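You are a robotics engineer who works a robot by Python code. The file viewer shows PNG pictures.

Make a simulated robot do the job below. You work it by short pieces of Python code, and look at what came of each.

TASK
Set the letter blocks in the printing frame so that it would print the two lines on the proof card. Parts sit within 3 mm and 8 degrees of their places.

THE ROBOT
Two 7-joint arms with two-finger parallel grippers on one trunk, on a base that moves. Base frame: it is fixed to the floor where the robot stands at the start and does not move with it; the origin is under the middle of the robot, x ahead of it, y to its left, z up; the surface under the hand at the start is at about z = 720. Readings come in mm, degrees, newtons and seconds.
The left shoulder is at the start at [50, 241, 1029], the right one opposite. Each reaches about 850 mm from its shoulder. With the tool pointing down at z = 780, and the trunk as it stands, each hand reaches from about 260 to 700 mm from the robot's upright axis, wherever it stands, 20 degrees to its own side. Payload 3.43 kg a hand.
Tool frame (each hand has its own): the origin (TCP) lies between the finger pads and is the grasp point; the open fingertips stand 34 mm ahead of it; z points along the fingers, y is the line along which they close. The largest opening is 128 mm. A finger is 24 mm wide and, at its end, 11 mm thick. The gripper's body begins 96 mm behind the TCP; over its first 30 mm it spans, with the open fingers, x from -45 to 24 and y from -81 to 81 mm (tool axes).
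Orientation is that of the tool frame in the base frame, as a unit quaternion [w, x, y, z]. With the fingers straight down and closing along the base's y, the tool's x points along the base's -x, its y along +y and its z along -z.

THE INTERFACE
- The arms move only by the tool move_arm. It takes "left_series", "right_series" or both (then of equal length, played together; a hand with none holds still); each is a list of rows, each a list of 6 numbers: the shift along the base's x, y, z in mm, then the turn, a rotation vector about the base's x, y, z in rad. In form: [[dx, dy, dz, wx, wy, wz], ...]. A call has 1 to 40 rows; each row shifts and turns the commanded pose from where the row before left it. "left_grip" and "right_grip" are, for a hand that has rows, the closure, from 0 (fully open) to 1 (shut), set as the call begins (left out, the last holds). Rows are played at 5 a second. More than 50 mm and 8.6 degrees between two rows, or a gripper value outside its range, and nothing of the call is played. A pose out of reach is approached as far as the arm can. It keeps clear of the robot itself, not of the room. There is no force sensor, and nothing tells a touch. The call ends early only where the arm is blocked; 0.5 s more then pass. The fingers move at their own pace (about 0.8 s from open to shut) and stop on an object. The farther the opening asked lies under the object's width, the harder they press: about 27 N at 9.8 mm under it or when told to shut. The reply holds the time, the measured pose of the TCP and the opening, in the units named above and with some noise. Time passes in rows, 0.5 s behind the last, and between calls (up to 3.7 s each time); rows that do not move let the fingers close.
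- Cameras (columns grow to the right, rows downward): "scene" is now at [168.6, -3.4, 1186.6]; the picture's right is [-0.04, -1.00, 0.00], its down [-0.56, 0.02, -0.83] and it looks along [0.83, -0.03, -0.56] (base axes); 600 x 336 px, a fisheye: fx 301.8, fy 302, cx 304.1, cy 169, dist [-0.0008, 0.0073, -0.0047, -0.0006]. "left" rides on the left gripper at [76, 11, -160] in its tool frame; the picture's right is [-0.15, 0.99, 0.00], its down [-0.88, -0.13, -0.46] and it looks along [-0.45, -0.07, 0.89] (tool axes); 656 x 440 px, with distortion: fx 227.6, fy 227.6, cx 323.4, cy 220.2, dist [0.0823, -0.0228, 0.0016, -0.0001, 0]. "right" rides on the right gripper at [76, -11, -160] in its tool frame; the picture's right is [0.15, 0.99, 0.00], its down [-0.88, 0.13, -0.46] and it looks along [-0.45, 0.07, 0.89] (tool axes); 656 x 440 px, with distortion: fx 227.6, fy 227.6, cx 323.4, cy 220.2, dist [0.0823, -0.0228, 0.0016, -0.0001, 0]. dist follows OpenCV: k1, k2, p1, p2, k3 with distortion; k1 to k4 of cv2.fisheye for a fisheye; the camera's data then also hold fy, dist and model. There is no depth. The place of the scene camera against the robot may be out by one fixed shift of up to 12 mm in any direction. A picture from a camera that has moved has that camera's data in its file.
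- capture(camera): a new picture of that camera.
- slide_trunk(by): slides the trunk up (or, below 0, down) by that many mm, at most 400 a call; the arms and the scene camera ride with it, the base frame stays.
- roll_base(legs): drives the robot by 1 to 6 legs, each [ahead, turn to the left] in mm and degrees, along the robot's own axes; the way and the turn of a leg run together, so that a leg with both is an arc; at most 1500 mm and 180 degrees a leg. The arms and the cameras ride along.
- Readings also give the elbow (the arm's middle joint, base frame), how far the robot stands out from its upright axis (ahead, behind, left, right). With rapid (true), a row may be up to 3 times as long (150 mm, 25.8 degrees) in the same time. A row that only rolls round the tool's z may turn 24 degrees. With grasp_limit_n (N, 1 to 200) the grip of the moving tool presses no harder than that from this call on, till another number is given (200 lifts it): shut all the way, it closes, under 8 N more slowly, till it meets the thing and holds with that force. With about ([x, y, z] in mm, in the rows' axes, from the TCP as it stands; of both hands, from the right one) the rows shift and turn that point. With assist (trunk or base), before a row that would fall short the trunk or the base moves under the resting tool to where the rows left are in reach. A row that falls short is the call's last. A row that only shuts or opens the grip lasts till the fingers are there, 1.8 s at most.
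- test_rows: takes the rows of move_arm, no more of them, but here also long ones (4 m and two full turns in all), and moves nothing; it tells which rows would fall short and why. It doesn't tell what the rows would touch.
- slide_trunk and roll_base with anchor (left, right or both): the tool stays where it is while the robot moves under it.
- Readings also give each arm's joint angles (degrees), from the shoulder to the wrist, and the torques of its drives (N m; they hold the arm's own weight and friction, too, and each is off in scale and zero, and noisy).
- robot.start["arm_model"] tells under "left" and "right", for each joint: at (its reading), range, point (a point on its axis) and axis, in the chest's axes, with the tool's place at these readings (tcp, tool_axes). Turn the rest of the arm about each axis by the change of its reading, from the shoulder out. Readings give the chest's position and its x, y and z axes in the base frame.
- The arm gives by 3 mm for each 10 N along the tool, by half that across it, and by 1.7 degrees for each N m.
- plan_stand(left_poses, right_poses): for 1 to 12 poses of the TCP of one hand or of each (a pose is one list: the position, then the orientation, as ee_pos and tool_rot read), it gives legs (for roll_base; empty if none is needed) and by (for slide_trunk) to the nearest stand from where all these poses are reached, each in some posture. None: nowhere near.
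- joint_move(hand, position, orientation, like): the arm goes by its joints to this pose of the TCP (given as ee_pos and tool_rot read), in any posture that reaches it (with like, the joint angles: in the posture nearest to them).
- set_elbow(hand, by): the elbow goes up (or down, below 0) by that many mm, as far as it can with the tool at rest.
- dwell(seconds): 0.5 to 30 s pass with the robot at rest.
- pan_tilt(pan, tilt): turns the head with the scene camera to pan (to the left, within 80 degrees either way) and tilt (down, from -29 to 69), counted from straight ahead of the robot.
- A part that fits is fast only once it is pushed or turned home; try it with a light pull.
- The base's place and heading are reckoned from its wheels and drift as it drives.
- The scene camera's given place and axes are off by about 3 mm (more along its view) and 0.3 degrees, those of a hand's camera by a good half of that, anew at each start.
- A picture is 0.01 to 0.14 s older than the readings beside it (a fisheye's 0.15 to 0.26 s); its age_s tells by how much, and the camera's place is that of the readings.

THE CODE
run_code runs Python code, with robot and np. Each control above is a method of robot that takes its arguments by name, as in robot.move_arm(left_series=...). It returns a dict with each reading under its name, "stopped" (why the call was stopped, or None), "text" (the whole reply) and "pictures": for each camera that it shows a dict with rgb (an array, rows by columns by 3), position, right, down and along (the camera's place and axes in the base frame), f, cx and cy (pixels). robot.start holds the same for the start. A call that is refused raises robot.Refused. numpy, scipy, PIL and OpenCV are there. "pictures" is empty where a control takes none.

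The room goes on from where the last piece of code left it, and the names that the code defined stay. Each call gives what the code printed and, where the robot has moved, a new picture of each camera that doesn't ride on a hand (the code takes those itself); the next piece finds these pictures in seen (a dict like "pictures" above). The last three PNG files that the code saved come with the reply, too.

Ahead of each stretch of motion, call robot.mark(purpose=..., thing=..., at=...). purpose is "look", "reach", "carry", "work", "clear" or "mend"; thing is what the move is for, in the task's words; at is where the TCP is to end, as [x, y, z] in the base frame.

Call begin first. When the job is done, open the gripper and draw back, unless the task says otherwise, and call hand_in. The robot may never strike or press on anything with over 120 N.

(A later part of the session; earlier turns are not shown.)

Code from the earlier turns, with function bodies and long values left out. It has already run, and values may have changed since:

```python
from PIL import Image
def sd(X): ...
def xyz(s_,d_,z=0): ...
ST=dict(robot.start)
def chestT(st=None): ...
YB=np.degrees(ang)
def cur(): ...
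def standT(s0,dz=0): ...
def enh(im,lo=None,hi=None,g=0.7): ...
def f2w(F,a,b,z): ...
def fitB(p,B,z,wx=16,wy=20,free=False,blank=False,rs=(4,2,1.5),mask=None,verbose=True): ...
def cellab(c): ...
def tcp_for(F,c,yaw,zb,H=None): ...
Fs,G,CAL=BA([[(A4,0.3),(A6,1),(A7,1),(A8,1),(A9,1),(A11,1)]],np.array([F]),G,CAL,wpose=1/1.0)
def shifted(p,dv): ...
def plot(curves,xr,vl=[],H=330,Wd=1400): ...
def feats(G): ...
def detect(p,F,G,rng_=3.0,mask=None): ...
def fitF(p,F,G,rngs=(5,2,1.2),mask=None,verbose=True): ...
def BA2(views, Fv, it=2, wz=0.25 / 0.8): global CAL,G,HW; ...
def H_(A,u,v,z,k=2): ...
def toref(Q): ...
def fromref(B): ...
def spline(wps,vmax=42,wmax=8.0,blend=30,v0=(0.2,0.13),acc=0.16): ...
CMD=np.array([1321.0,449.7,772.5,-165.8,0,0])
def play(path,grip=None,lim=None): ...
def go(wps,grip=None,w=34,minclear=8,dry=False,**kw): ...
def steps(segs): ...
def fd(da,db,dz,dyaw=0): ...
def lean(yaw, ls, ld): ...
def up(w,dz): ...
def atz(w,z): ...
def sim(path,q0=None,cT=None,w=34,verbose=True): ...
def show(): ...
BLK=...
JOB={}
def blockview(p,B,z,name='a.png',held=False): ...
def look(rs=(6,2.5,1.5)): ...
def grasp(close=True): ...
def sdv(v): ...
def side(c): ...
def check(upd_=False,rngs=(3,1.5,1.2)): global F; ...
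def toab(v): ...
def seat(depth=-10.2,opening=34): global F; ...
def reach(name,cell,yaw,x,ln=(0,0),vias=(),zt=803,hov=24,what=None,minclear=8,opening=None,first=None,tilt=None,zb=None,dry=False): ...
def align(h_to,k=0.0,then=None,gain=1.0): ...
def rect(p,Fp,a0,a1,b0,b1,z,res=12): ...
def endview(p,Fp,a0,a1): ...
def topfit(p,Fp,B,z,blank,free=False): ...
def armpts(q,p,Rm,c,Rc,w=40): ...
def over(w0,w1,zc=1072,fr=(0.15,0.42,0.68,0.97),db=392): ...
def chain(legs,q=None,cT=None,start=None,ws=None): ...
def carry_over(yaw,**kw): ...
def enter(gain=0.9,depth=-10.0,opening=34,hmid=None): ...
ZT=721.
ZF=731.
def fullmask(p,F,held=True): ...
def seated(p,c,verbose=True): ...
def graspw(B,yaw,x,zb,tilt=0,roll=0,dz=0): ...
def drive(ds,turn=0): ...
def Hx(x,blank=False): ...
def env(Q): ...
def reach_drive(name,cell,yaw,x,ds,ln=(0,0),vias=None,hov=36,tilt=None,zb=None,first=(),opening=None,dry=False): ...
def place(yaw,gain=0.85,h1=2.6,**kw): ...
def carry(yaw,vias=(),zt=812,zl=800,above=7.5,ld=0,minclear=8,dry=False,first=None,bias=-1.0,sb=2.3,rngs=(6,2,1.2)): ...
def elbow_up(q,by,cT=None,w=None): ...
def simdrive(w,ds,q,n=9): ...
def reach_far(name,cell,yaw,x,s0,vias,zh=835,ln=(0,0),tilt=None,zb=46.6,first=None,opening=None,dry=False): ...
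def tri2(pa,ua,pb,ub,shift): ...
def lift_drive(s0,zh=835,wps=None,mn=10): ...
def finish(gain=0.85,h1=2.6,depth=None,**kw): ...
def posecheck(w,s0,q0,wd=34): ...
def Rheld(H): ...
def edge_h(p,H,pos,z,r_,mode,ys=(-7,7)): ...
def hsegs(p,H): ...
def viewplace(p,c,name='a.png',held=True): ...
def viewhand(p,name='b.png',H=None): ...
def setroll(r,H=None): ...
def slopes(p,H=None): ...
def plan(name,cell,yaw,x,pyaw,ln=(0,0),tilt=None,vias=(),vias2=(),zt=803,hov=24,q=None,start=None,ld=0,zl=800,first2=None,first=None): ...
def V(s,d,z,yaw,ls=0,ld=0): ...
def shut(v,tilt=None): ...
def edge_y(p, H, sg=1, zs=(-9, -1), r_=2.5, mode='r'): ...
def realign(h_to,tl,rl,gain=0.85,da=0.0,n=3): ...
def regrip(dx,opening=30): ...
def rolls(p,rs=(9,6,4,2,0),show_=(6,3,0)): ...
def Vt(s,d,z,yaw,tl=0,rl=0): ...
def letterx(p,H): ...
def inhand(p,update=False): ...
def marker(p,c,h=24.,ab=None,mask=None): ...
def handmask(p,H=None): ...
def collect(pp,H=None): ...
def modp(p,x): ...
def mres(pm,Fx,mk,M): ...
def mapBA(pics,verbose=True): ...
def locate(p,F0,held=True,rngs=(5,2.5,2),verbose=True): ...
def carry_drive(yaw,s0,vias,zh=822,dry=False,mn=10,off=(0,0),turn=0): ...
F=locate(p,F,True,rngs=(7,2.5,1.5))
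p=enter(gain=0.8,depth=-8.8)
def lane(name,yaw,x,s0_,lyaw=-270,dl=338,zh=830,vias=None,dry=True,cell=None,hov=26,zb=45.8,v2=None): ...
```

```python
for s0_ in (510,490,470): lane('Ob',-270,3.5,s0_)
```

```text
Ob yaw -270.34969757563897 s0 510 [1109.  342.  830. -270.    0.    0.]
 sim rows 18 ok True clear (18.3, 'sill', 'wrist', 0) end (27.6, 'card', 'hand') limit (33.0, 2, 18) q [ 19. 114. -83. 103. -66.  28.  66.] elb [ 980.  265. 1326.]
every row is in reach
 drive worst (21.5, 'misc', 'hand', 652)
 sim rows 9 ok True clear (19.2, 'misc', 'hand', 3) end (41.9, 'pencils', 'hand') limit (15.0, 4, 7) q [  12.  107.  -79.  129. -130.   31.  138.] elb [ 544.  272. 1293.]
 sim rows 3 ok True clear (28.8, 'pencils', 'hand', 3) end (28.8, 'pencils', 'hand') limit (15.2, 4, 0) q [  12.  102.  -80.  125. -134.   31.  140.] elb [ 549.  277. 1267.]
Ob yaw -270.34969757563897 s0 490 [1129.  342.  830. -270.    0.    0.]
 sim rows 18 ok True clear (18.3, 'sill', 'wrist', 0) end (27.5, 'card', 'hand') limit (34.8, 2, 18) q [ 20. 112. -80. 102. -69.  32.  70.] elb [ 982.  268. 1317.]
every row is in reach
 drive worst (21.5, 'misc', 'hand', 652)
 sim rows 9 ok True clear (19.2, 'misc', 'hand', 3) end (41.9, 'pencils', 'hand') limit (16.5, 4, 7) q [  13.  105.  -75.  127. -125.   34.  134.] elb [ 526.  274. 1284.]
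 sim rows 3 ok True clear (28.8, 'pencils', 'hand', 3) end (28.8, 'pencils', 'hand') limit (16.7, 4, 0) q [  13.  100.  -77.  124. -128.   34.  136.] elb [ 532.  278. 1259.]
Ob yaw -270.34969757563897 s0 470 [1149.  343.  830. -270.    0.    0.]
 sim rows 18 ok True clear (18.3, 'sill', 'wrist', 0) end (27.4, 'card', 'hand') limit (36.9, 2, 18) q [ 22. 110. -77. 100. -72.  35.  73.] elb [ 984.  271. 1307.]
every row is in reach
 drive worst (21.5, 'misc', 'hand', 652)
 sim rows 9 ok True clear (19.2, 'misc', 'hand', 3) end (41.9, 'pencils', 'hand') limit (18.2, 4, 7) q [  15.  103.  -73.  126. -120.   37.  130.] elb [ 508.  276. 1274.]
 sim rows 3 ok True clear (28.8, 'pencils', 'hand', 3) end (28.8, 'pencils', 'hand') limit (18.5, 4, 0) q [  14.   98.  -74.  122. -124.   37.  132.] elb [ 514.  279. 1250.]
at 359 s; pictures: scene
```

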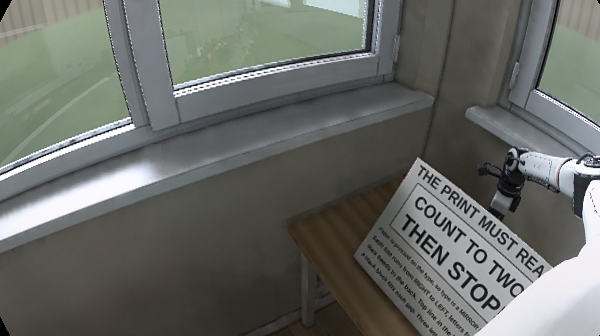

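```python
p=lane('Ob',-270,3.5,495,cell='b1',dry=False)
Image.fromarray(enh(p['f32'])).resize((1312,880),Image.BICUBIC).save('b.png');pOb=p
```

```text
Ob yaw -270.34969757563897 s0 495 [1124.  342.  830. -270.    0.    0.]
 sim rows 18 ok True clear (18.3, 'sill', 'wrist', 0) end (27.6, 'card', 'hand') limit (34.3, 2, 18) q [ 20. 113. -80. 102. -68.  31.  69.] elb [ 982.  267. 1320.]
every row is in reach
 drive worst (21.5, 'misc', 'hand', 652)
 sim rows 9 ok True clear (19.2, 'misc', 'hand', 3) end (41.9, 'pencils', 'hand') limit (16.1, 4, 7) q [  13.  105.  -76.  128. -126.   33.  135.] elb [ 531.  273. 1287.]
 sim rows 3 ok True clear (28.8, 'pencils', 'hand', 3) end (28.8, 'pencils', 'hand') limit (16.3, 4, 0) q [  12.  101.  -77.  124. -130.   33.  137.] elb [ 536.  278. 1262.]
 sim rows 18 ok True clear (18.3, 'sill', 'wrist', 0) end (27.6, 'card', 'hand') limit (34.3, 2, 18) q [ 20. 113. -80. 102. -68.  31.  69.] elb [ 982.  267. 1320.]
 t 362.4 at [1128.4  343.9  836.9 -270.2   -0.4   -0.4] w 34.6 q [21.3, 113.2, -80.1, 101.6, -67.6, 33.5, 68.3] elb [ 977.  267. 1321.] chest [ 968. -268. 1222.] clear 31.6 ('card', 'hand')
 t 365.6 at [ 648.9  339.6  835.5 -270.8   -0.6   -0.3] w 34.6 q [21.2, 113.2, -80.0, 101.7, -67.7, 33.4, 68.3] elb [ 499.  262. 1320.] chest [ 496. -272. 1222.] clear 27.3 ('misc', 'hand')
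 heading -1.13 out [280.0, 280.0, 607.0, 712.0]
 sim rows 9 ok True clear (19.2, 'misc', 'hand', 3) end (41.9, 'pencils', 'hand') limit (16.0, 4, 7) q [  13.  105.  -76.  128. -125.   34.  134.] elb [ 526.  274. 1284.]
 t 367.6 at [ 656.1  176.6  798.4 -270.7   -0.5   -0.5] w 34.6 q [11.5, 105.0, -72.7, 127.0, -121.9, 34.1, 131.8] elb [ 526.  272. 1290.] chest [ 496. -273. 1227.] clear 49.9 ('pencils', 'hand')
block [651.78 183.42  87.9   15.    19.58] n 20 res 0.19
 block vs hand [6.26 3.62] yaw -1.4 cmd-read [-3.71  0.47 -4.75  0.32]
at 368 s; pictures: scene, a.png, b.png
```

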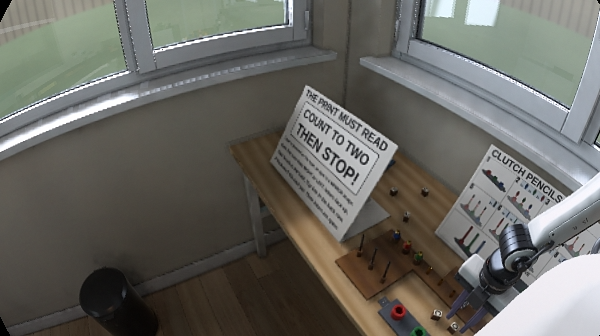

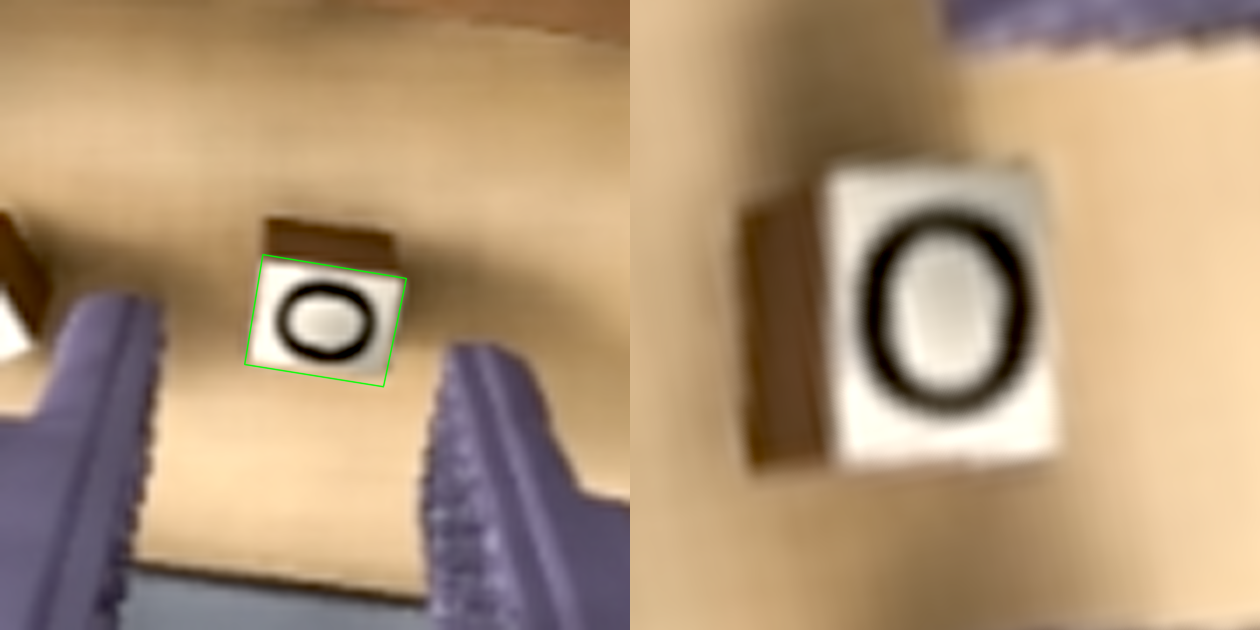

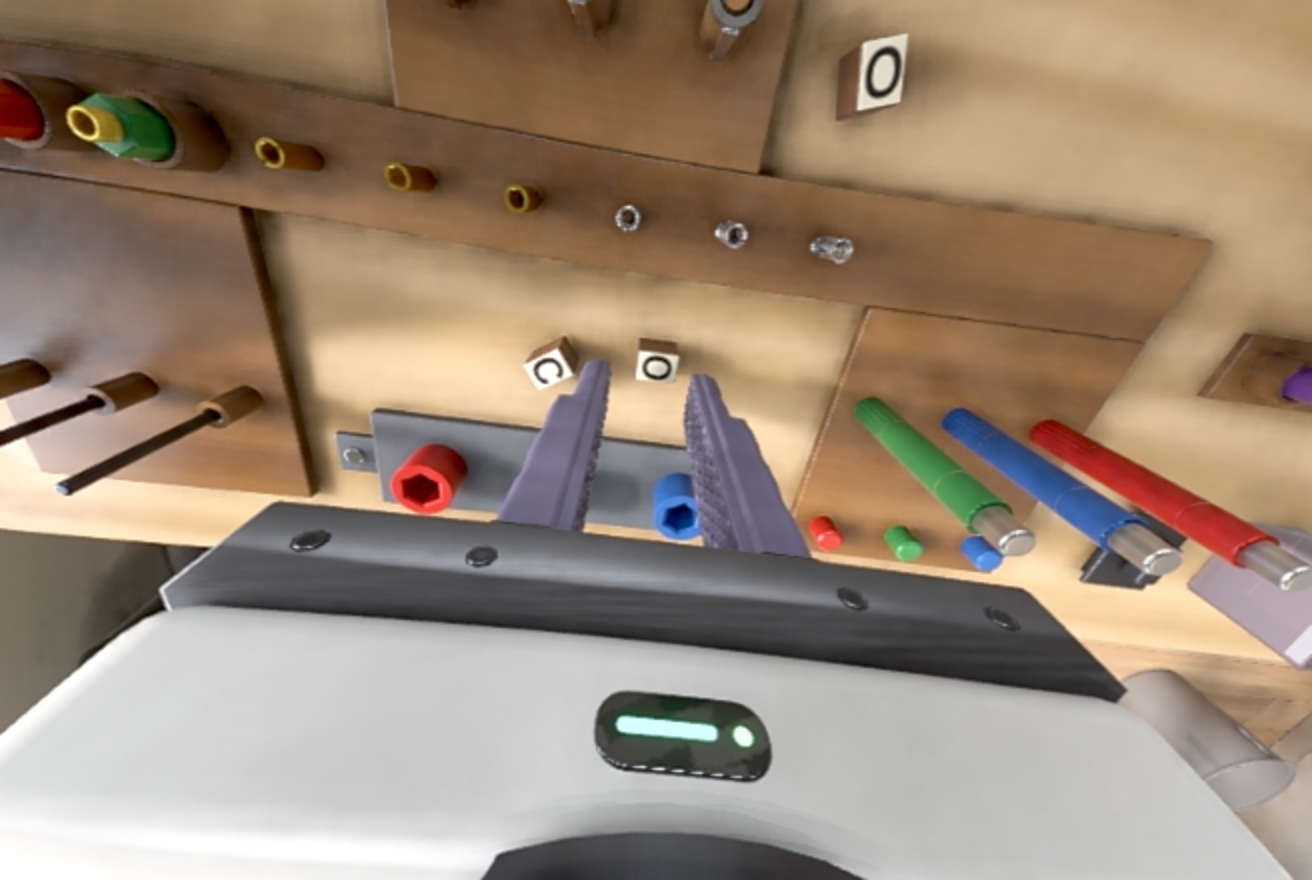

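```python
for nm in ['C','Oa']:
    B=fromref(BLK[nm]);x=fitB(pOb,B,745,15,20,rs=(6,3,2));print(nm,x[:3]-B)
JOB['B'][2]=88.7;JOB['zb']=43.5;ok=grasp()
```

```text
block [704.02 175.33 -56.99  14.9   19.73] n 20 res 0.2
C [-0.3   2.29  0.66]
block [ 587.02  302.48 -164.55   15.05   19.59] n 20 res 0.2
Oa [ 0.36  2.13 -0.7 ]
 sim rows 4 ok True clear (26.8, 'pencils', 'hand', 4) end (26.8, 'pencils', 'hand') limit (17.1, 4, 0) q [  11.  100.  -76.  123. -130.   33.  137.] elb [ 534.  278. 1260.]
 t 368.8 at [ 652.9  181.8  769.8 -271.6   -0.5   -0.3] w 34.6 q [10.8, 100.4, -74.6, 122.6, -125.6, 33.0, 134.2] elb [ 534.  277. 1264.] chest [ 496. -273. 1227.] clear 31.2 ('pencils', 'hand')
block [652.67 183.71  89.28  15.7   18.77] n 20 res 0.3
 foot in tool [ 2.12  0.39 48.15]
grip t 370.1 w 19.4 None
 in hand: far top -0.80 (9) near top 0.60 (39) foot -1.80 (4) -> 0.40
 slopes near,far,foot [(-0.6, 29), (0.0, 6), (-17.2, -1)]
 held {'x': np.float64(2.518396117572707), 'y': 0.0, 'zb': 48.15115210606114, 'h': 24.0, 'tilt': 0.506391631166524, 'blank': False}
at 370 s; pictures: scene, a.png, b.png
```

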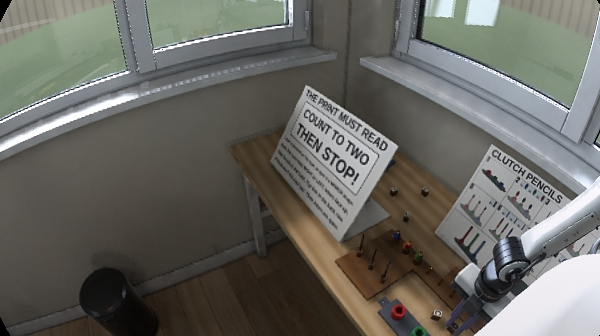

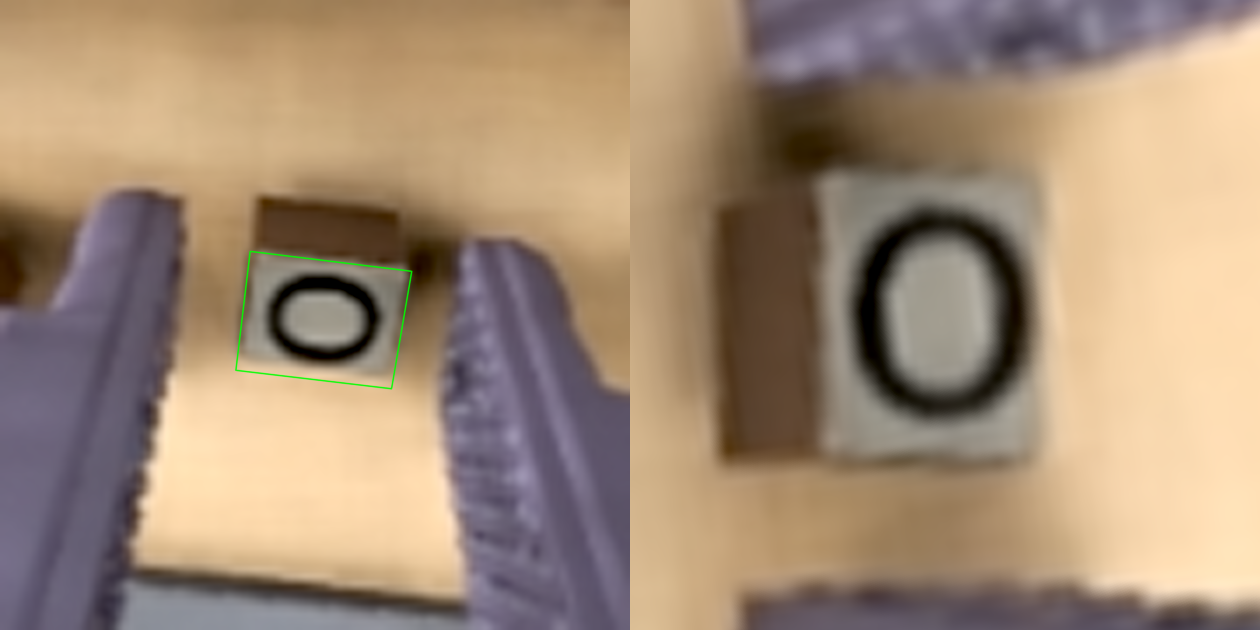

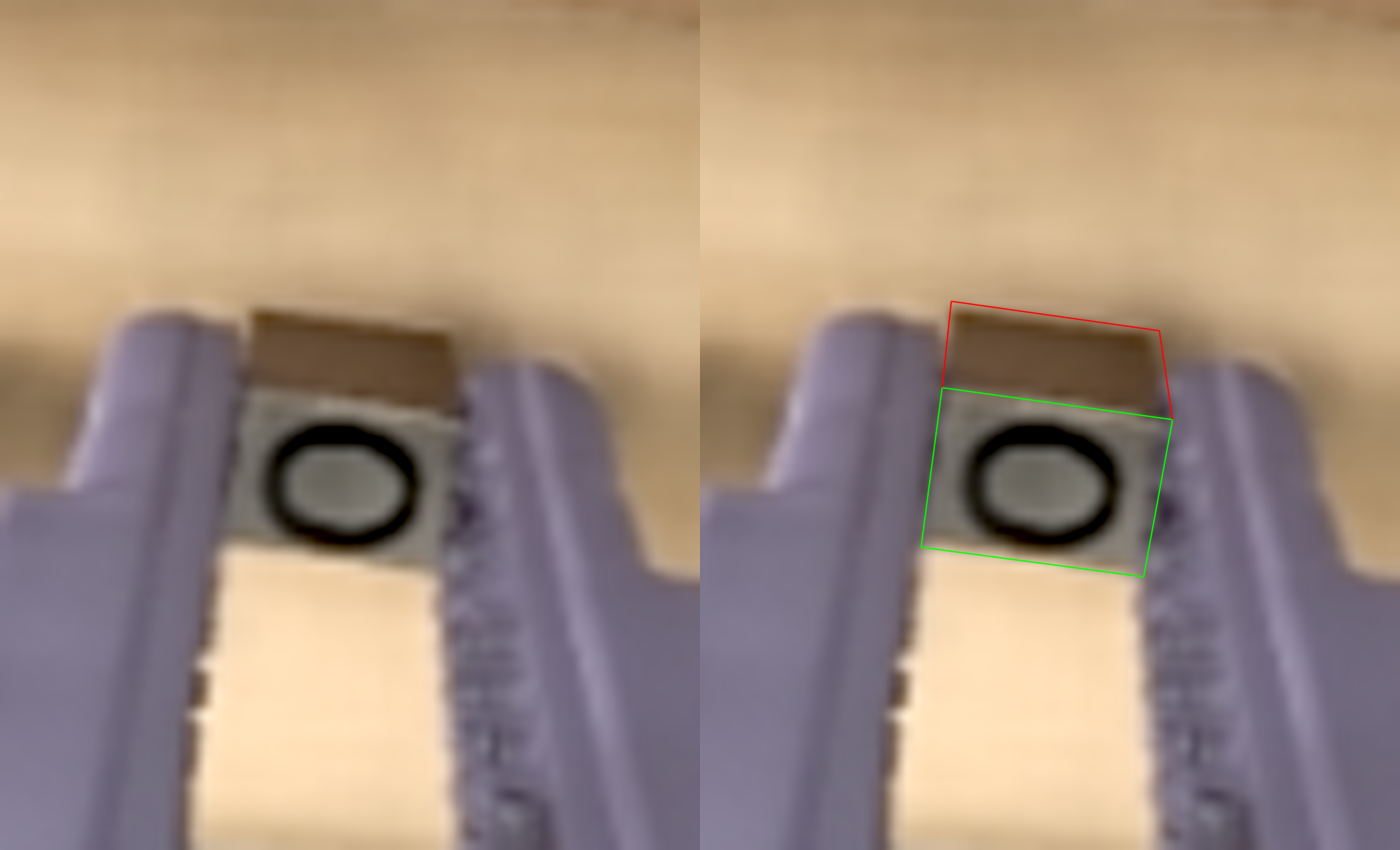

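```python
def hturn():
    e=ST['robot x, y, heading'][2]-YB+0.3;return -e if abs(e)>0.6 else 0
def lane_back(s0_,lyaw=-270,dl=335,zh=833,v=None,mn=12):
    ds=s0_-sd(chestT()[0])[0];h0=np.array([CMD[0]+10,dl,zh,lyaw,0,0]);wps=(v if v is not None else [atz(CMD,zh-3)])+[h0]
    tg=tcp_for(F,JOB['cell'],CMD[3],ZF);q=go(wps,w=20,dry=True);assert simdrive(h0,ds,q,25)>mn
    robot.mark(purpose="carry",thing=JOB['what']+" into its pocket in the printing frame",at=xyz(*tg[:3]).tolist())
    go(wps,w=20,minclear=mn);return drive(ds,hturn())
p=lane_back(972)
print(inhand(p));pL=p
for nm in ['R','G']:
    B=fromref(BLK[nm]);
    try: x=fitB(p,B,745,15,20,rs=(7,4,2));print(nm,B,x[:3]-B)
    except Exception as e: print(nm,e)
Image.fromarray(enh(p['f32'])).resize((1312,880),Image.BICUBIC).save('b.png')
```

```text
sim rows 10 ok True clear (8.9, 'misc', 'block', 6) end (10.2, 'misc', 'block') limit (14.6, 4, 3) q [ 15. 112. -75. 102. -68.  31.  70.] elb [ 515.  263. 1323.]
every row is in reach
 drive worst (10.2, 'misc', 'block', 660)
Traceback (most recent call last):
  File "code187", line 8, in <module>
    p=lane_back(972)
  File "code187", line 5, in lane_back
    tg=tcp_for(F,JOB['cell'],CMD[3],ZF);q=go(wps,w=20,dry=True);assert simdrive(h0,ds,q,25)>mn
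                                                                       ^^^^^^^^^^^^^^^^^^^^^^^
AssertionError
at 370 s; pictures: scene
```

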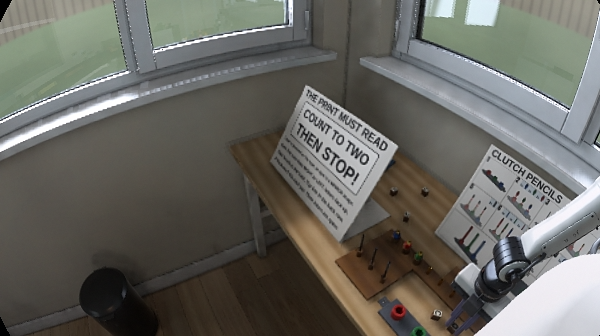

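```python
p=lane_back(972,zh=839)
print(inhand(p));pL=p
for nm in ['R','G']:
    B=fromref(BLK[nm]);
    try: x=fitB(p,B,745,15,20,rs=(7,4,2));print(nm,B,x[:3]-B)
    except Exception as e: print(nm,e)
Image.fromarray(enh(p['f32'])).resize((1312,880),Image.BICUBIC).save('b.png')
```

```text
sim rows 10 ok True clear (14.9, 'misc', 'block', 6) end (16.1, 'misc', 'block') limit (13.9, 4, 3) q [ 15. 113. -75. 102. -68.  31.  70.] elb [ 513.  262. 1327.]
every row is in reach
 drive worst (16.1, 'misc', 'block', 660)
 sim rows 10 ok True clear (14.9, 'misc', 'block', 6) end (16.1, 'misc', 'block') limit (13.9, 4, 3) q [ 15. 113. -75. 102. -68.  31.  70.] elb [ 513.  262. 1327.]
 t 372.6 at [ 663.5  337.4  842.9 -270.2   -0.1   -0.5] w 19.4 q [16.7, 112.5, -74.7, 101.6, -68.2, 33.8, 70.4] elb [ 511.  263. 1323.] chest [ 496. -273. 1227.] clear 34.0 ('misc', 'hand')
 t 376.1 at [1160.3  338.5  841.2 -269.2   -0.7   -0.1] w 19.4 q [17.2, 112.4, -75.1, 101.4, -67.3, 33.8, 69.4] elb [1005.  269. 1324.] chest [ 981. -268. 1227.] clear 25.3 ('card', 'hand')
 heading -0.33 out [280.0, 280.0, 608.0, 708.0]
 in hand: far top -1.30 (7) near top 0.30 (33) foot 1.40 (2) -> 0.10
0.10000000000000292
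block [1081.82  381.99  173.9    15.     19.45] n 16 res 0.18
R [1079.87  379.06  175.15] [ 1.95  2.93 -1.25]
block [1022.34  472.72  -92.93   14.93   20.05] n 20 res 0.1
G [1019.81  471.01  -92.55] [ 2.53  1.71 -0.38]
at 376 s; pictures: scene, b.png
```

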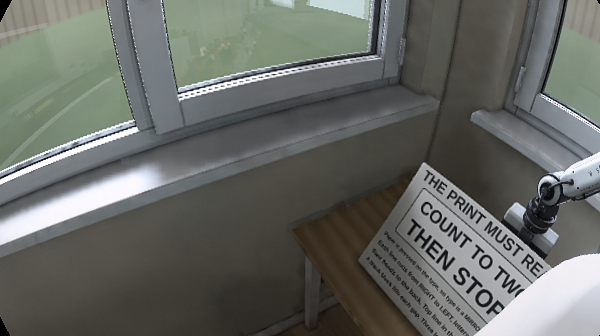

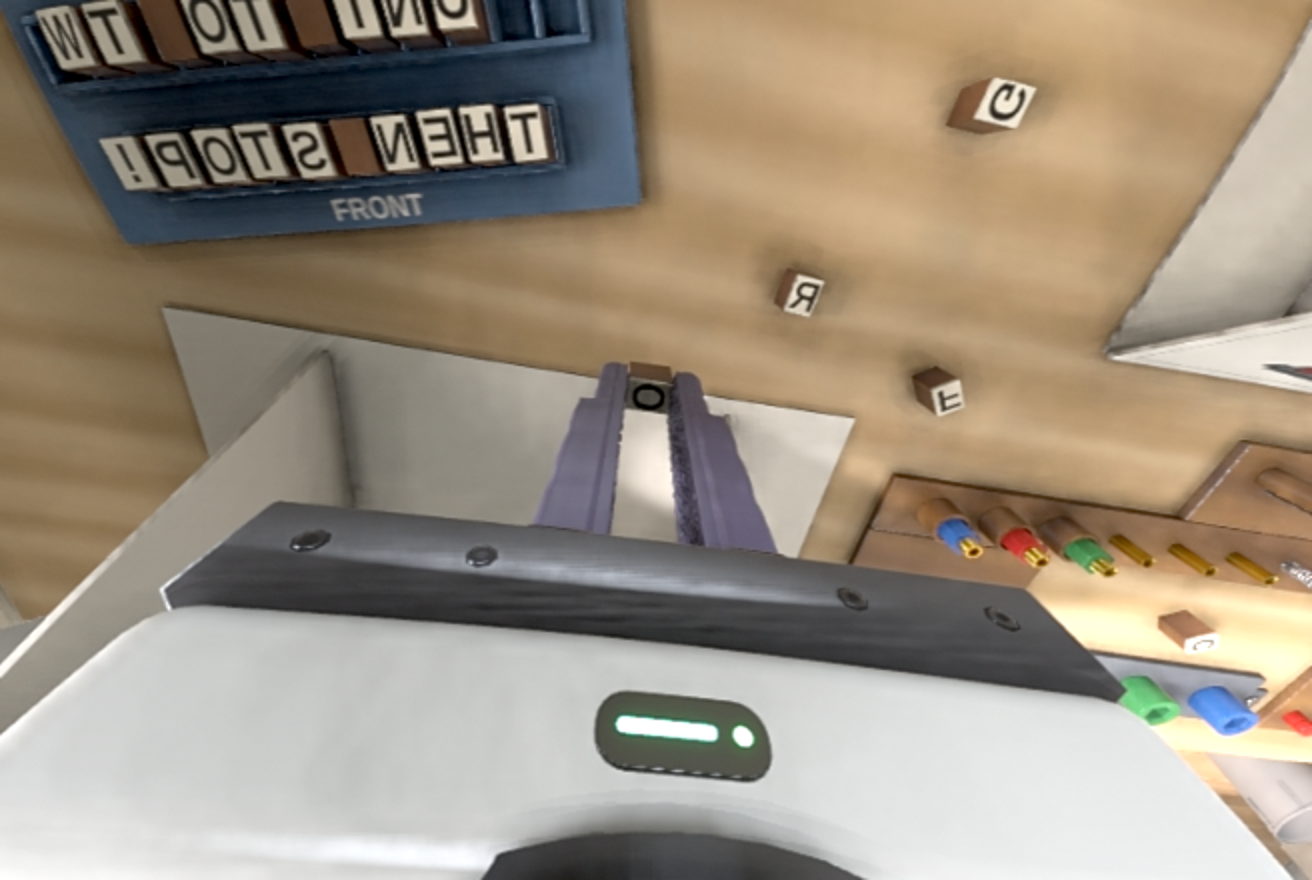

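```python
F0=F.copy();F=locate(pL,F+[2,2,0],True,rngs=(5,2.5,1.5));print(F0,F)
vs=[Vt(1185,385,826,-232),Vt(1215,425,815,-185)]
p=carry(-166,first=[],vias=vs,zt=810,above=4,sb=2.5,bias=-0.5,ld=-1.5,minclear=12,rngs=(4,2,1.2))
```

```text
frame [1317.54  428.5    14.22] dz,tilts [-0.05 -0.1   0.05] n [ 9 15] marks 4 res 0.07
[1317.99  426.73   14.08] [1317.54  428.5    14.22]
 sim rows 18 ok True clear (19.6, 'card', 'hand', 0) end (20.4, 'sill', 'wrist') limit (34.8, 2, 0) q [ 31.  84. -72.  50. -67.  55. -56.] elb [1060.  280. 1187.]
 t 380.0 at [1239.6  475.2  797.1 -166.2   -1.1   -1.6] w 19.4 q [28.8, 83.7, -67.0, 49.5, -69.5, 57.3, -55.0] elb [1063.  284. 1183.] chest [ 981. -268. 1227.] clear 19.1 ('sill', 'wrist')
frame [1317.62  427.77   14.03] dz,tilts [-0.3  0.1  0.1] n [ 2 21] marks 4 res 0.1
 in hand: far top 0.10 (44) near top 0.30 (51) foot -0.20 (21) -> -0.07
 ERR a,b,h,yaw [-1.36  4.33  8.31 -0.21] cmd-read [-2.72 -3.09 -4.63  0.4 ] tq [3.36, 11.29, 4.16, -2.89, -0.12, -0.06, 0.0]
at 380 s; pictures: scene, a.png
```

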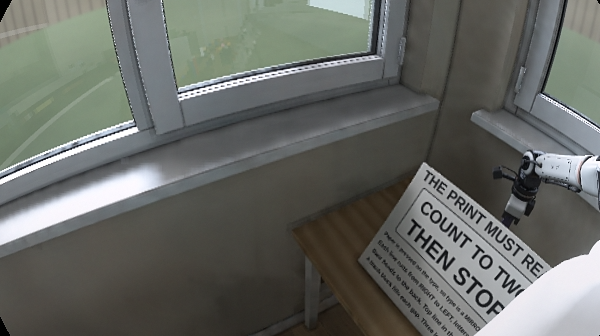

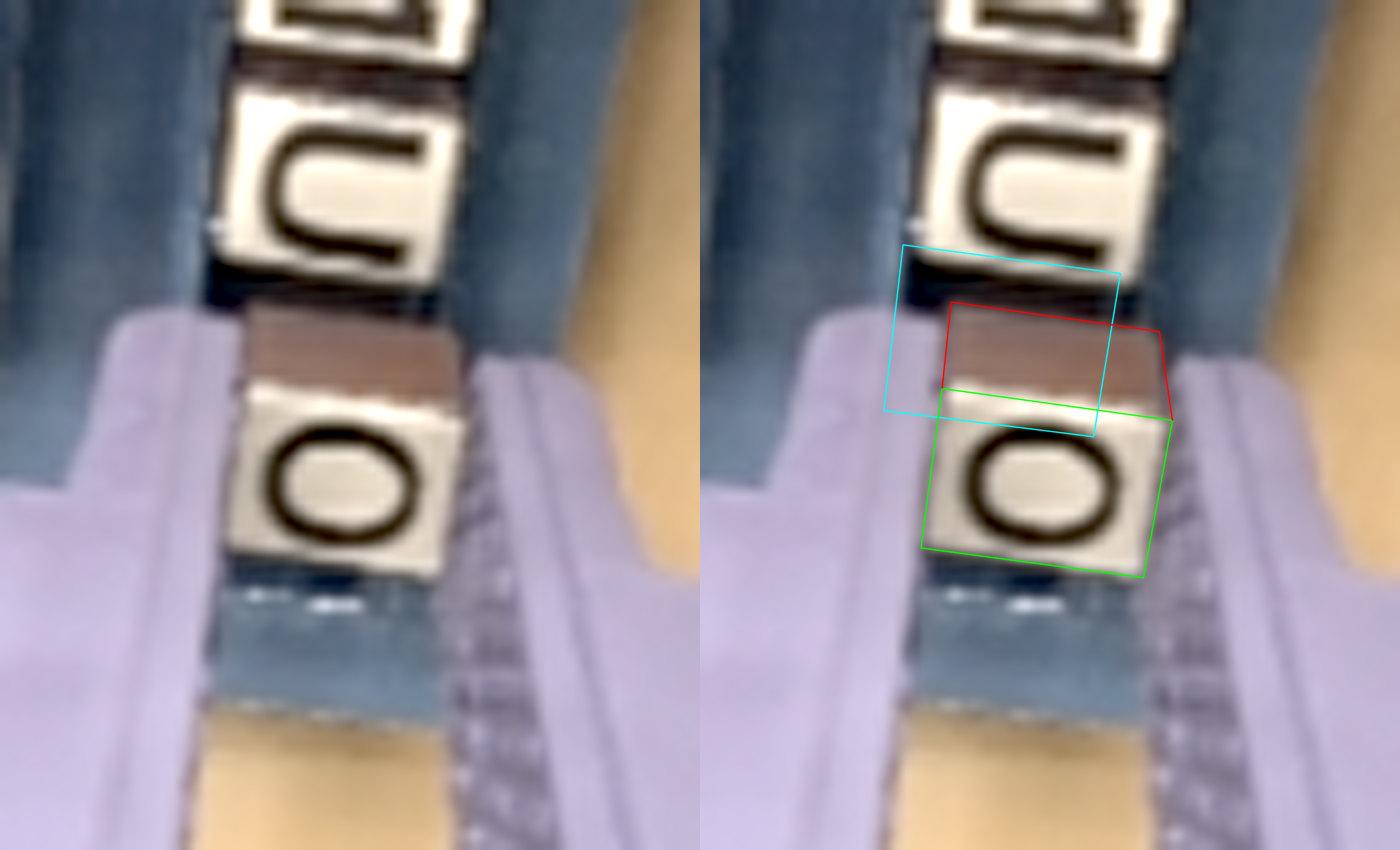

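```python
p=align(4.0,gain=0.9)
```

```text
in hand: far top 0.10 (49) near top 0.40 (46) foot -0.10 (16) -> 0.25
 ERR a,b,h,yaw [-1.27  0.36  4.48 -0.33] cmd-read [-2.24 -4.15 -4.62  0.44] tq [3.45, 10.67, 4.51, -3.46, 0.06, 0.0, -0.08]
at 381 s; pictures: scene, a.png
```

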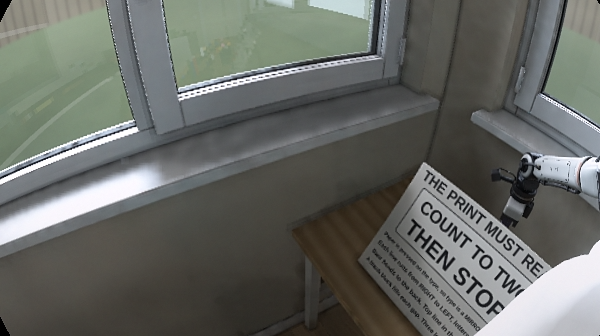

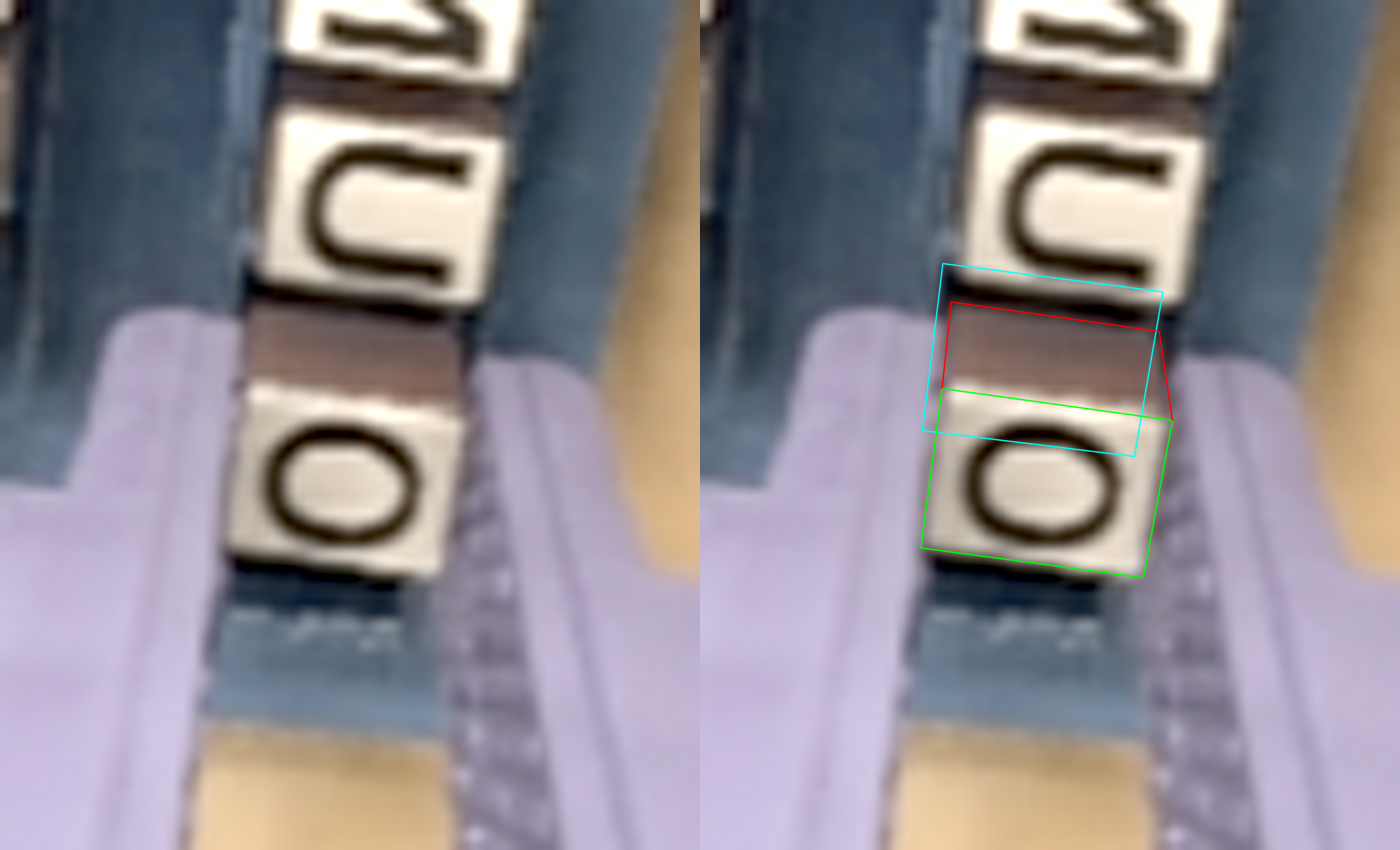

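```python
JOB['p']['err'][1]=0.
p=enter(gain=0.85,depth=-8.8)
```

```text
in hand: far top 0.20 (43) near top 0.20 (29) foot -0.20 (39) -> 0.20
 ERR a,b,h,yaw [ 0.42  0.47 -3.09 -0.28] cmd-read [-2.51 -3.24 -4.52  0.44] tq [4.2, 10.73, 4.38, -3.19, -0.13, 0.03, 0.0]
 in hand: far top 0.20 (43) near top 0.20 (29) foot -0.20 (39) -> 0.20
 in hand: far top 0.20 (42) near top -0.40 (31) foot -1.80 (25) -> 0.00
 ERR a,b,h,yaw [ 0.42  0.6  -8.2  -0.33] cmd-read [-4.8  -3.69 -6.71  0.41] tq [3.31, 9.83, 3.81, -2.83, -0.08, -0.15, 0.0]
grip t 383.3 w 34.7 None
 seated b1 [0.12 0.33] turn -1.2
at 383 s; pictures: scene, a.png
```

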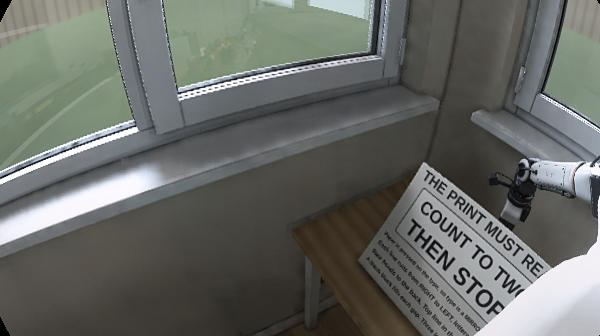

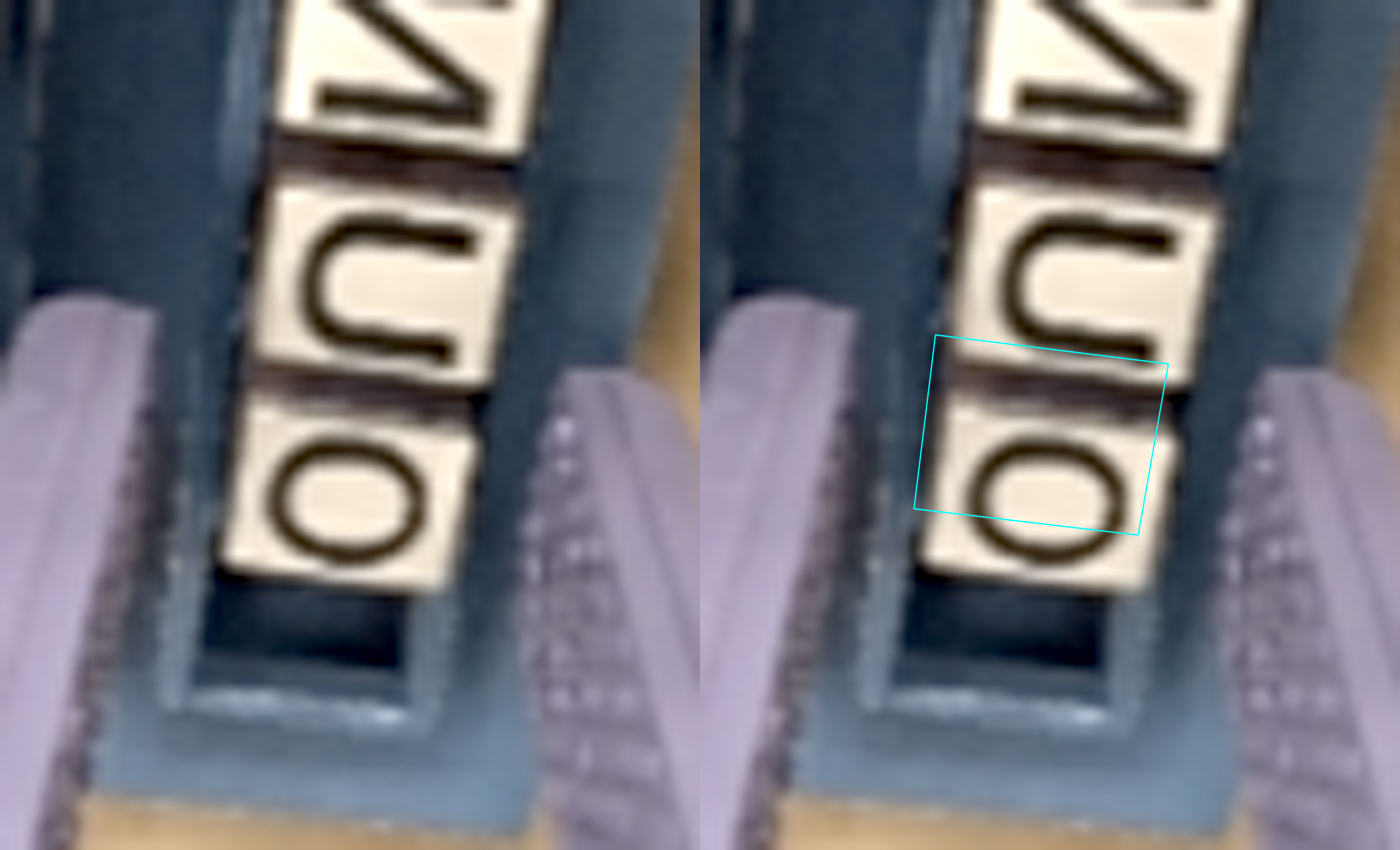

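```python
pOs=p;CMD[:3]+=[2.2,1.5,2.5];print(CMD,cur())
for s0_ in (570,545):
    q,g=lane('C',-238,-3.5,s0_)
    h0=np.array([g[0]+10,335,839,-270,0,0]);q,w=chain([[atz(g,836),h0]],q=q,cT=standT(s0_),start=g,ws=[20])
    h1=h0+[975-s0_,3,0,0,0,0];Xc=sd(f2w(F,*cellab('b0'),0));tg=graspw(Xc,F[2]-360,-3.5,47,0,lean(F[2]-360,0,-2)[1],dz=G[0]+6-ZT)
    chain([[Vt(1170,385,826,-300),Vt(1200,425,815,-335),atz(tg,810),tg],[up(tg,-15)]],q=q,cT=standT(975),start=h1,ws=[20,20])
```

```text
[1237.13  469.49  775.96 -165.78   -0.51   -1.45] [1239.7   472.24  777.76 -166.23   -1.     -1.66]
C yaw -237.6213248071945 s0 570 [1119.  340.  830. -270.    0.    0.]
 sim rows 18 ok True clear (23.1, 'sill', 'wrist', 0) end (24.0, 'card', 'hand') limit (32.1, 2, 18) q [  6. 115. -76. 103. -56.  22.  59.] elb [1021.  263. 1340.]
every row is in reach
 drive worst (21.2, 'misc', 'hand', 708)
 sim rows 9 ok True clear (19.3, 'misc', 'hand', 3) end (47.4, 'misc', 'hand') limit (0.0, 1, 8) q [-66. 139. -35. 129. -43. -27.  47.] elb [ 829.  186. 1304.]
 sim rows 3 ok True clear (47.4, 'misc', 'hand', 0) end (47.4, 'misc', 'hand') limit (0.0, 1, 0) q [-66. 129. -29. 125. -28. -22.  27.] elb [ 795.  219. 1287.]
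 sim rows 10 ok True clear (15.0, 'misc', 'block', 6) end (16.0, 'misc', 'block') limit (0.0, 1, 0) q [-15. 120. -64. 104. -28.  17.  39.] elb [ 660.  250. 1358.]
 sim rows 14 ok False clear (9.9, 'sill', 'hand', 13) end (14.2, 'sill', 'hand') limit (0.0, 1, 12) q [-66. 101.   0.  55. -36.  42. 114.] elb [1084.  278. 1233.]
 sim rows 2 ok False clear (14.2, 'sill', 'hand', 0) end (16.7, 'sill', 'wrist') limit (0.0, 1, 0) q [-66.  98.   4.  57. -44.  40. 119.] elb [1070.  281. 1227.]
C yaw -237.6213248071945 s0 545 [1144.  340.  830. -270.    0.    0.]
 sim rows 18 ok True clear (23.1, 'sill', 'wrist', 0) end (23.8, 'card', 'hand') limit (34.0, 2, 18) q [  7. 113. -72. 102. -61.  26.  66.] elb [1022.  266. 1331.]
every row is in reach
 drive worst (21.2, 'misc', 'hand', 708)
 sim rows 9 ok True clear (19.3, 'misc', 'hand', 3) end (47.4, 'misc', 'hand') limit (16.7, 4, 7) q [  -5.  106.  -61.  127. -128.   30.  108.] elb [ 607.  274. 1295.]
 sim rows 3 ok True clear (47.4, 'misc', 'hand', 0) end (47.4, 'misc', 'hand') limit (17.0, 4, 0) q [  -5.  101.  -61.  123. -131.   31.  108.] elb [ 605.  279. 1267.]
 sim rows 10 ok True clear (15.0, 'misc', 'block', 6) end (16.0, 'misc', 'block') limit (13.5, 4, 3) q [  3. 114. -68. 102. -60.  27.  66.] elb [ 593.  261. 1339.]
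 sim rows 14 ok True clear (9.9, 'sill', 'hand', 13) end (14.2, 'sill', 'hand') limit (32.6, 2, 0) q [  1.  83. -36.  51. -72.  57. 124.] elb [1038.  280. 1180.]
 sim rows 2 ok True clear (14.2, 'sill', 'hand', 0) end (16.4, 'sill', 'wrist') limit (46.1, 4, 2) q [  3.  80. -36.  48. -75.  57. 123.] elb [1041.  277. 1164.]
at 383 s; pictures: scene
```

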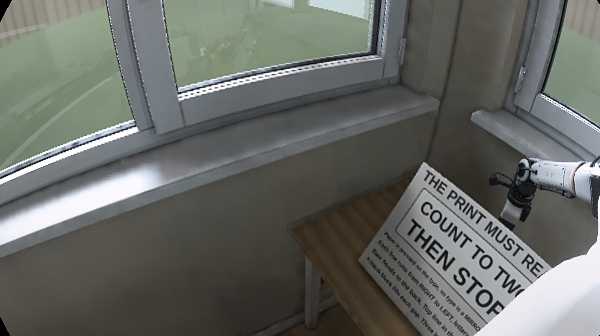

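```python
for s0_ in (510,):
    q,g=lane('C',-238,-3.5,s0_)
    h0=np.array([g[0]+10,335,839,-270,0,0]);q,w=chain([[atz(g,836),h0]],q=q,cT=standT(s0_),start=g,ws=[20])
    for ld in (-2,-3):
        h1=h0+[975-s0_,3,0,0,0,0];Xc=sd(f2w(F,*cellab('b0'),0));rl=lean(F[2]-360,0,ld)[1];tg=graspw(Xc,F[2]-360,-3.5,47,0,rl,dz=G[0]+6-ZT);print(tg.round(1))
        chain([[Vt(1178,385,826,-305),Vt(1188,435,808,-342,0,rl),Vt(1203,470,798,-346,0,rl),tg],[up(tg,-15)],[up(tg,10)]],q=q,cT=standT(975),start=h1,ws=[20,20,34])
```

```text
C yaw -237.6213248071945 s0 510 [1179.  341.  830. -270.    0.    0.]
 sim rows 18 ok True clear (23.1, 'sill', 'wrist', 0) end (23.5, 'card', 'hand') limit (37.5, 2, 18) q [  9. 109. -67.  99. -68.  33.  73.] elb [1022.  272. 1313.]
every row is in reach
 drive worst (21.2, 'misc', 'hand', 708)
 sim rows 9 ok True clear (19.3, 'misc', 'hand', 3) end (47.4, 'misc', 'hand') limit (20.0, 4, 7) q [   1.  102.  -58.  124. -118.   37.   99.] elb [ 567.  278. 1275.]
 sim rows 3 ok True clear (47.4, 'misc', 'hand', 0) end (47.4, 'misc', 'hand') limit (20.3, 4, 0) q [  -0.   97.  -59.  120. -122.   37.   99.] elb [ 567.  281. 1248.]
 sim rows 10 ok True clear (15.0, 'misc', 'block', 6) end (16.0, 'misc', 'block') limit (16.9, 4, 3) q [  8. 110. -64.  99. -68.  35.  74.] elb [ 553.  268. 1317.]
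[1218.3  477.3  792.8 -345.9    0.     1.9]
 sim rows 15 ok True clear (14.2, 'sill', 'hand', 15) end (14.2, 'sill', 'hand') limit (36.8, 2, 0) q [ 10.  85. -49.  51. -69.  55. 123.] elb [1043.  281. 1186.]
 sim rows 2 ok True clear (14.2, 'sill', 'hand', 0) end (16.4, 'sill', 'wrist') limit (46.1, 4, 2) q [ 11.  82. -49.  48. -70.  55. 122.] elb [1046.  278. 1171.]
 sim rows 3 ok True clear (8.6, 'sill', 'hand', 3) end (8.6, 'sill', 'hand') limit (46.1, 4, 0) q [ 10.  86. -49.  53. -68.  56. 124.] elb [1041.  282. 1195.]
[1218.2  476.8  792.8 -345.9    0.     2.9]
 sim rows 15 ok True clear (16.4, 'sill', 'hand', 15) end (16.4, 'sill', 'hand') limit (36.8, 2, 0) q [  9.  86. -49.  53. -69.  53. 125.] elb [1041.  282. 1190.]
 sim rows 2 ok True clear (16.4, 'sill', 'hand', 0) end (20.8, 'sill', 'wrist') limit (47.2, 7, 0) q [ 10.  83. -49.  50. -70.  53. 124.] elb [1044.  279. 1176.]
 sim rows 3 ok True clear (12.3, 'sill', 'hand', 3) end (12.3, 'sill', 'hand') limit (46.8, 7, 3) q [  9.  87. -49.  55. -68.  54. 125.] elb [1039.  283. 1200.]
at 383 s; pictures: scene
```

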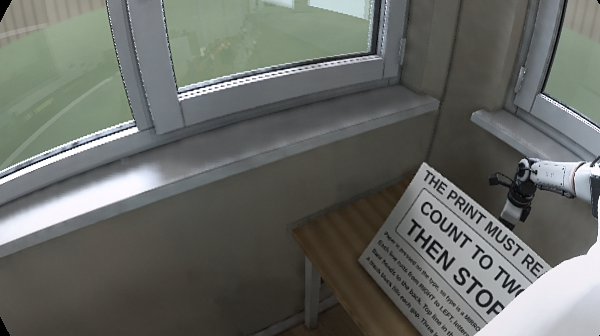

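```python
p=lane('C',-238,-3.5,510,cell='b0',dry=False,zb=45.0)
Image.fromarray(enh(p['f32'])).resize((1312,880),Image.BICUBIC).save('b.png');pC=p
```

```text
C yaw -237.6213248071945 s0 510 [1179.  341.  830. -270.    0.    0.]
 sim rows 18 ok True clear (23.1, 'sill', 'wrist', 0) end (23.5, 'card', 'hand') limit (37.5, 2, 18) q [  9. 109. -67.  99. -68.  33.  73.] elb [1022.  272. 1313.]
every row is in reach
 drive worst (21.2, 'misc', 'hand', 708)
 sim rows 9 ok True clear (19.3, 'misc', 'hand', 3) end (47.4, 'misc', 'hand') limit (20.0, 4, 7) q [   1.  102.  -58.  124. -119.   37.   99.] elb [ 567.  278. 1274.]
 sim rows 3 ok True clear (47.4, 'misc', 'hand', 0) end (47.4, 'misc', 'hand') limit (20.4, 4, 0) q [  -0.   97.  -59.  120. -122.   37.   99.] elb [ 567.  281. 1247.]
 sim rows 18 ok True clear (23.1, 'sill', 'wrist', 0) end (23.5, 'card', 'hand') limit (37.5, 2, 18) q [  9. 109. -67.  99. -68.  33.  73.] elb [1022.  272. 1313.]
 t 387.2 at [1181.3  342.9  832.9 -270.5   -1.    -0.2] w 34.7 q [14.0, 108.5, -70.3, 97.5, -68.1, 35.6, 71.9] elb [1018.  274. 1307.] chest [ 981. -268. 1228.] clear 29.2 ('card', 'hand')
 t 390.8 at [ 723.3  338.8  832.3 -270.1   -0.9   -0.2] w 34.7 q [14.1, 108.6, -70.4, 97.5, -68.1, 35.6, 71.8] elb [ 556.  272. 1311.] chest [ 520. -270. 1227.] clear 23.6 ('misc', 'hand')
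 heading 0.07 out [280.0, 280.0, 608.0, 712.0]
 sim rows 9 ok True clear (19.6, 'misc', 'hand', 3) end (47.4, 'misc', 'hand') limit (18.8, 4, 7) q [   6.  103.  -66.  125. -121.   36.  100.] elb [ 574.  278. 1278.]
 t 392.9 at [ 708.4  179.7  795.8 -238.    -0.8   -0.2] w 34.7 q [5.3, 102.7, -64.5, 124.1, -118.6, 35.7, 98.7] elb [ 574.  281. 1279.] chest [ 520. -270. 1227.] clear 47.3 ('misc', 'hand')
block [705.68 172.34 -56.93  15.05  19.18] n 19 res 0.19
 block vs hand [-7.43 -0.62] yaw 1.0 cmd-read [-1.36 -1.07 -1.92  0.33]
at 393 s; pictures: scene, a.png, b.png
```

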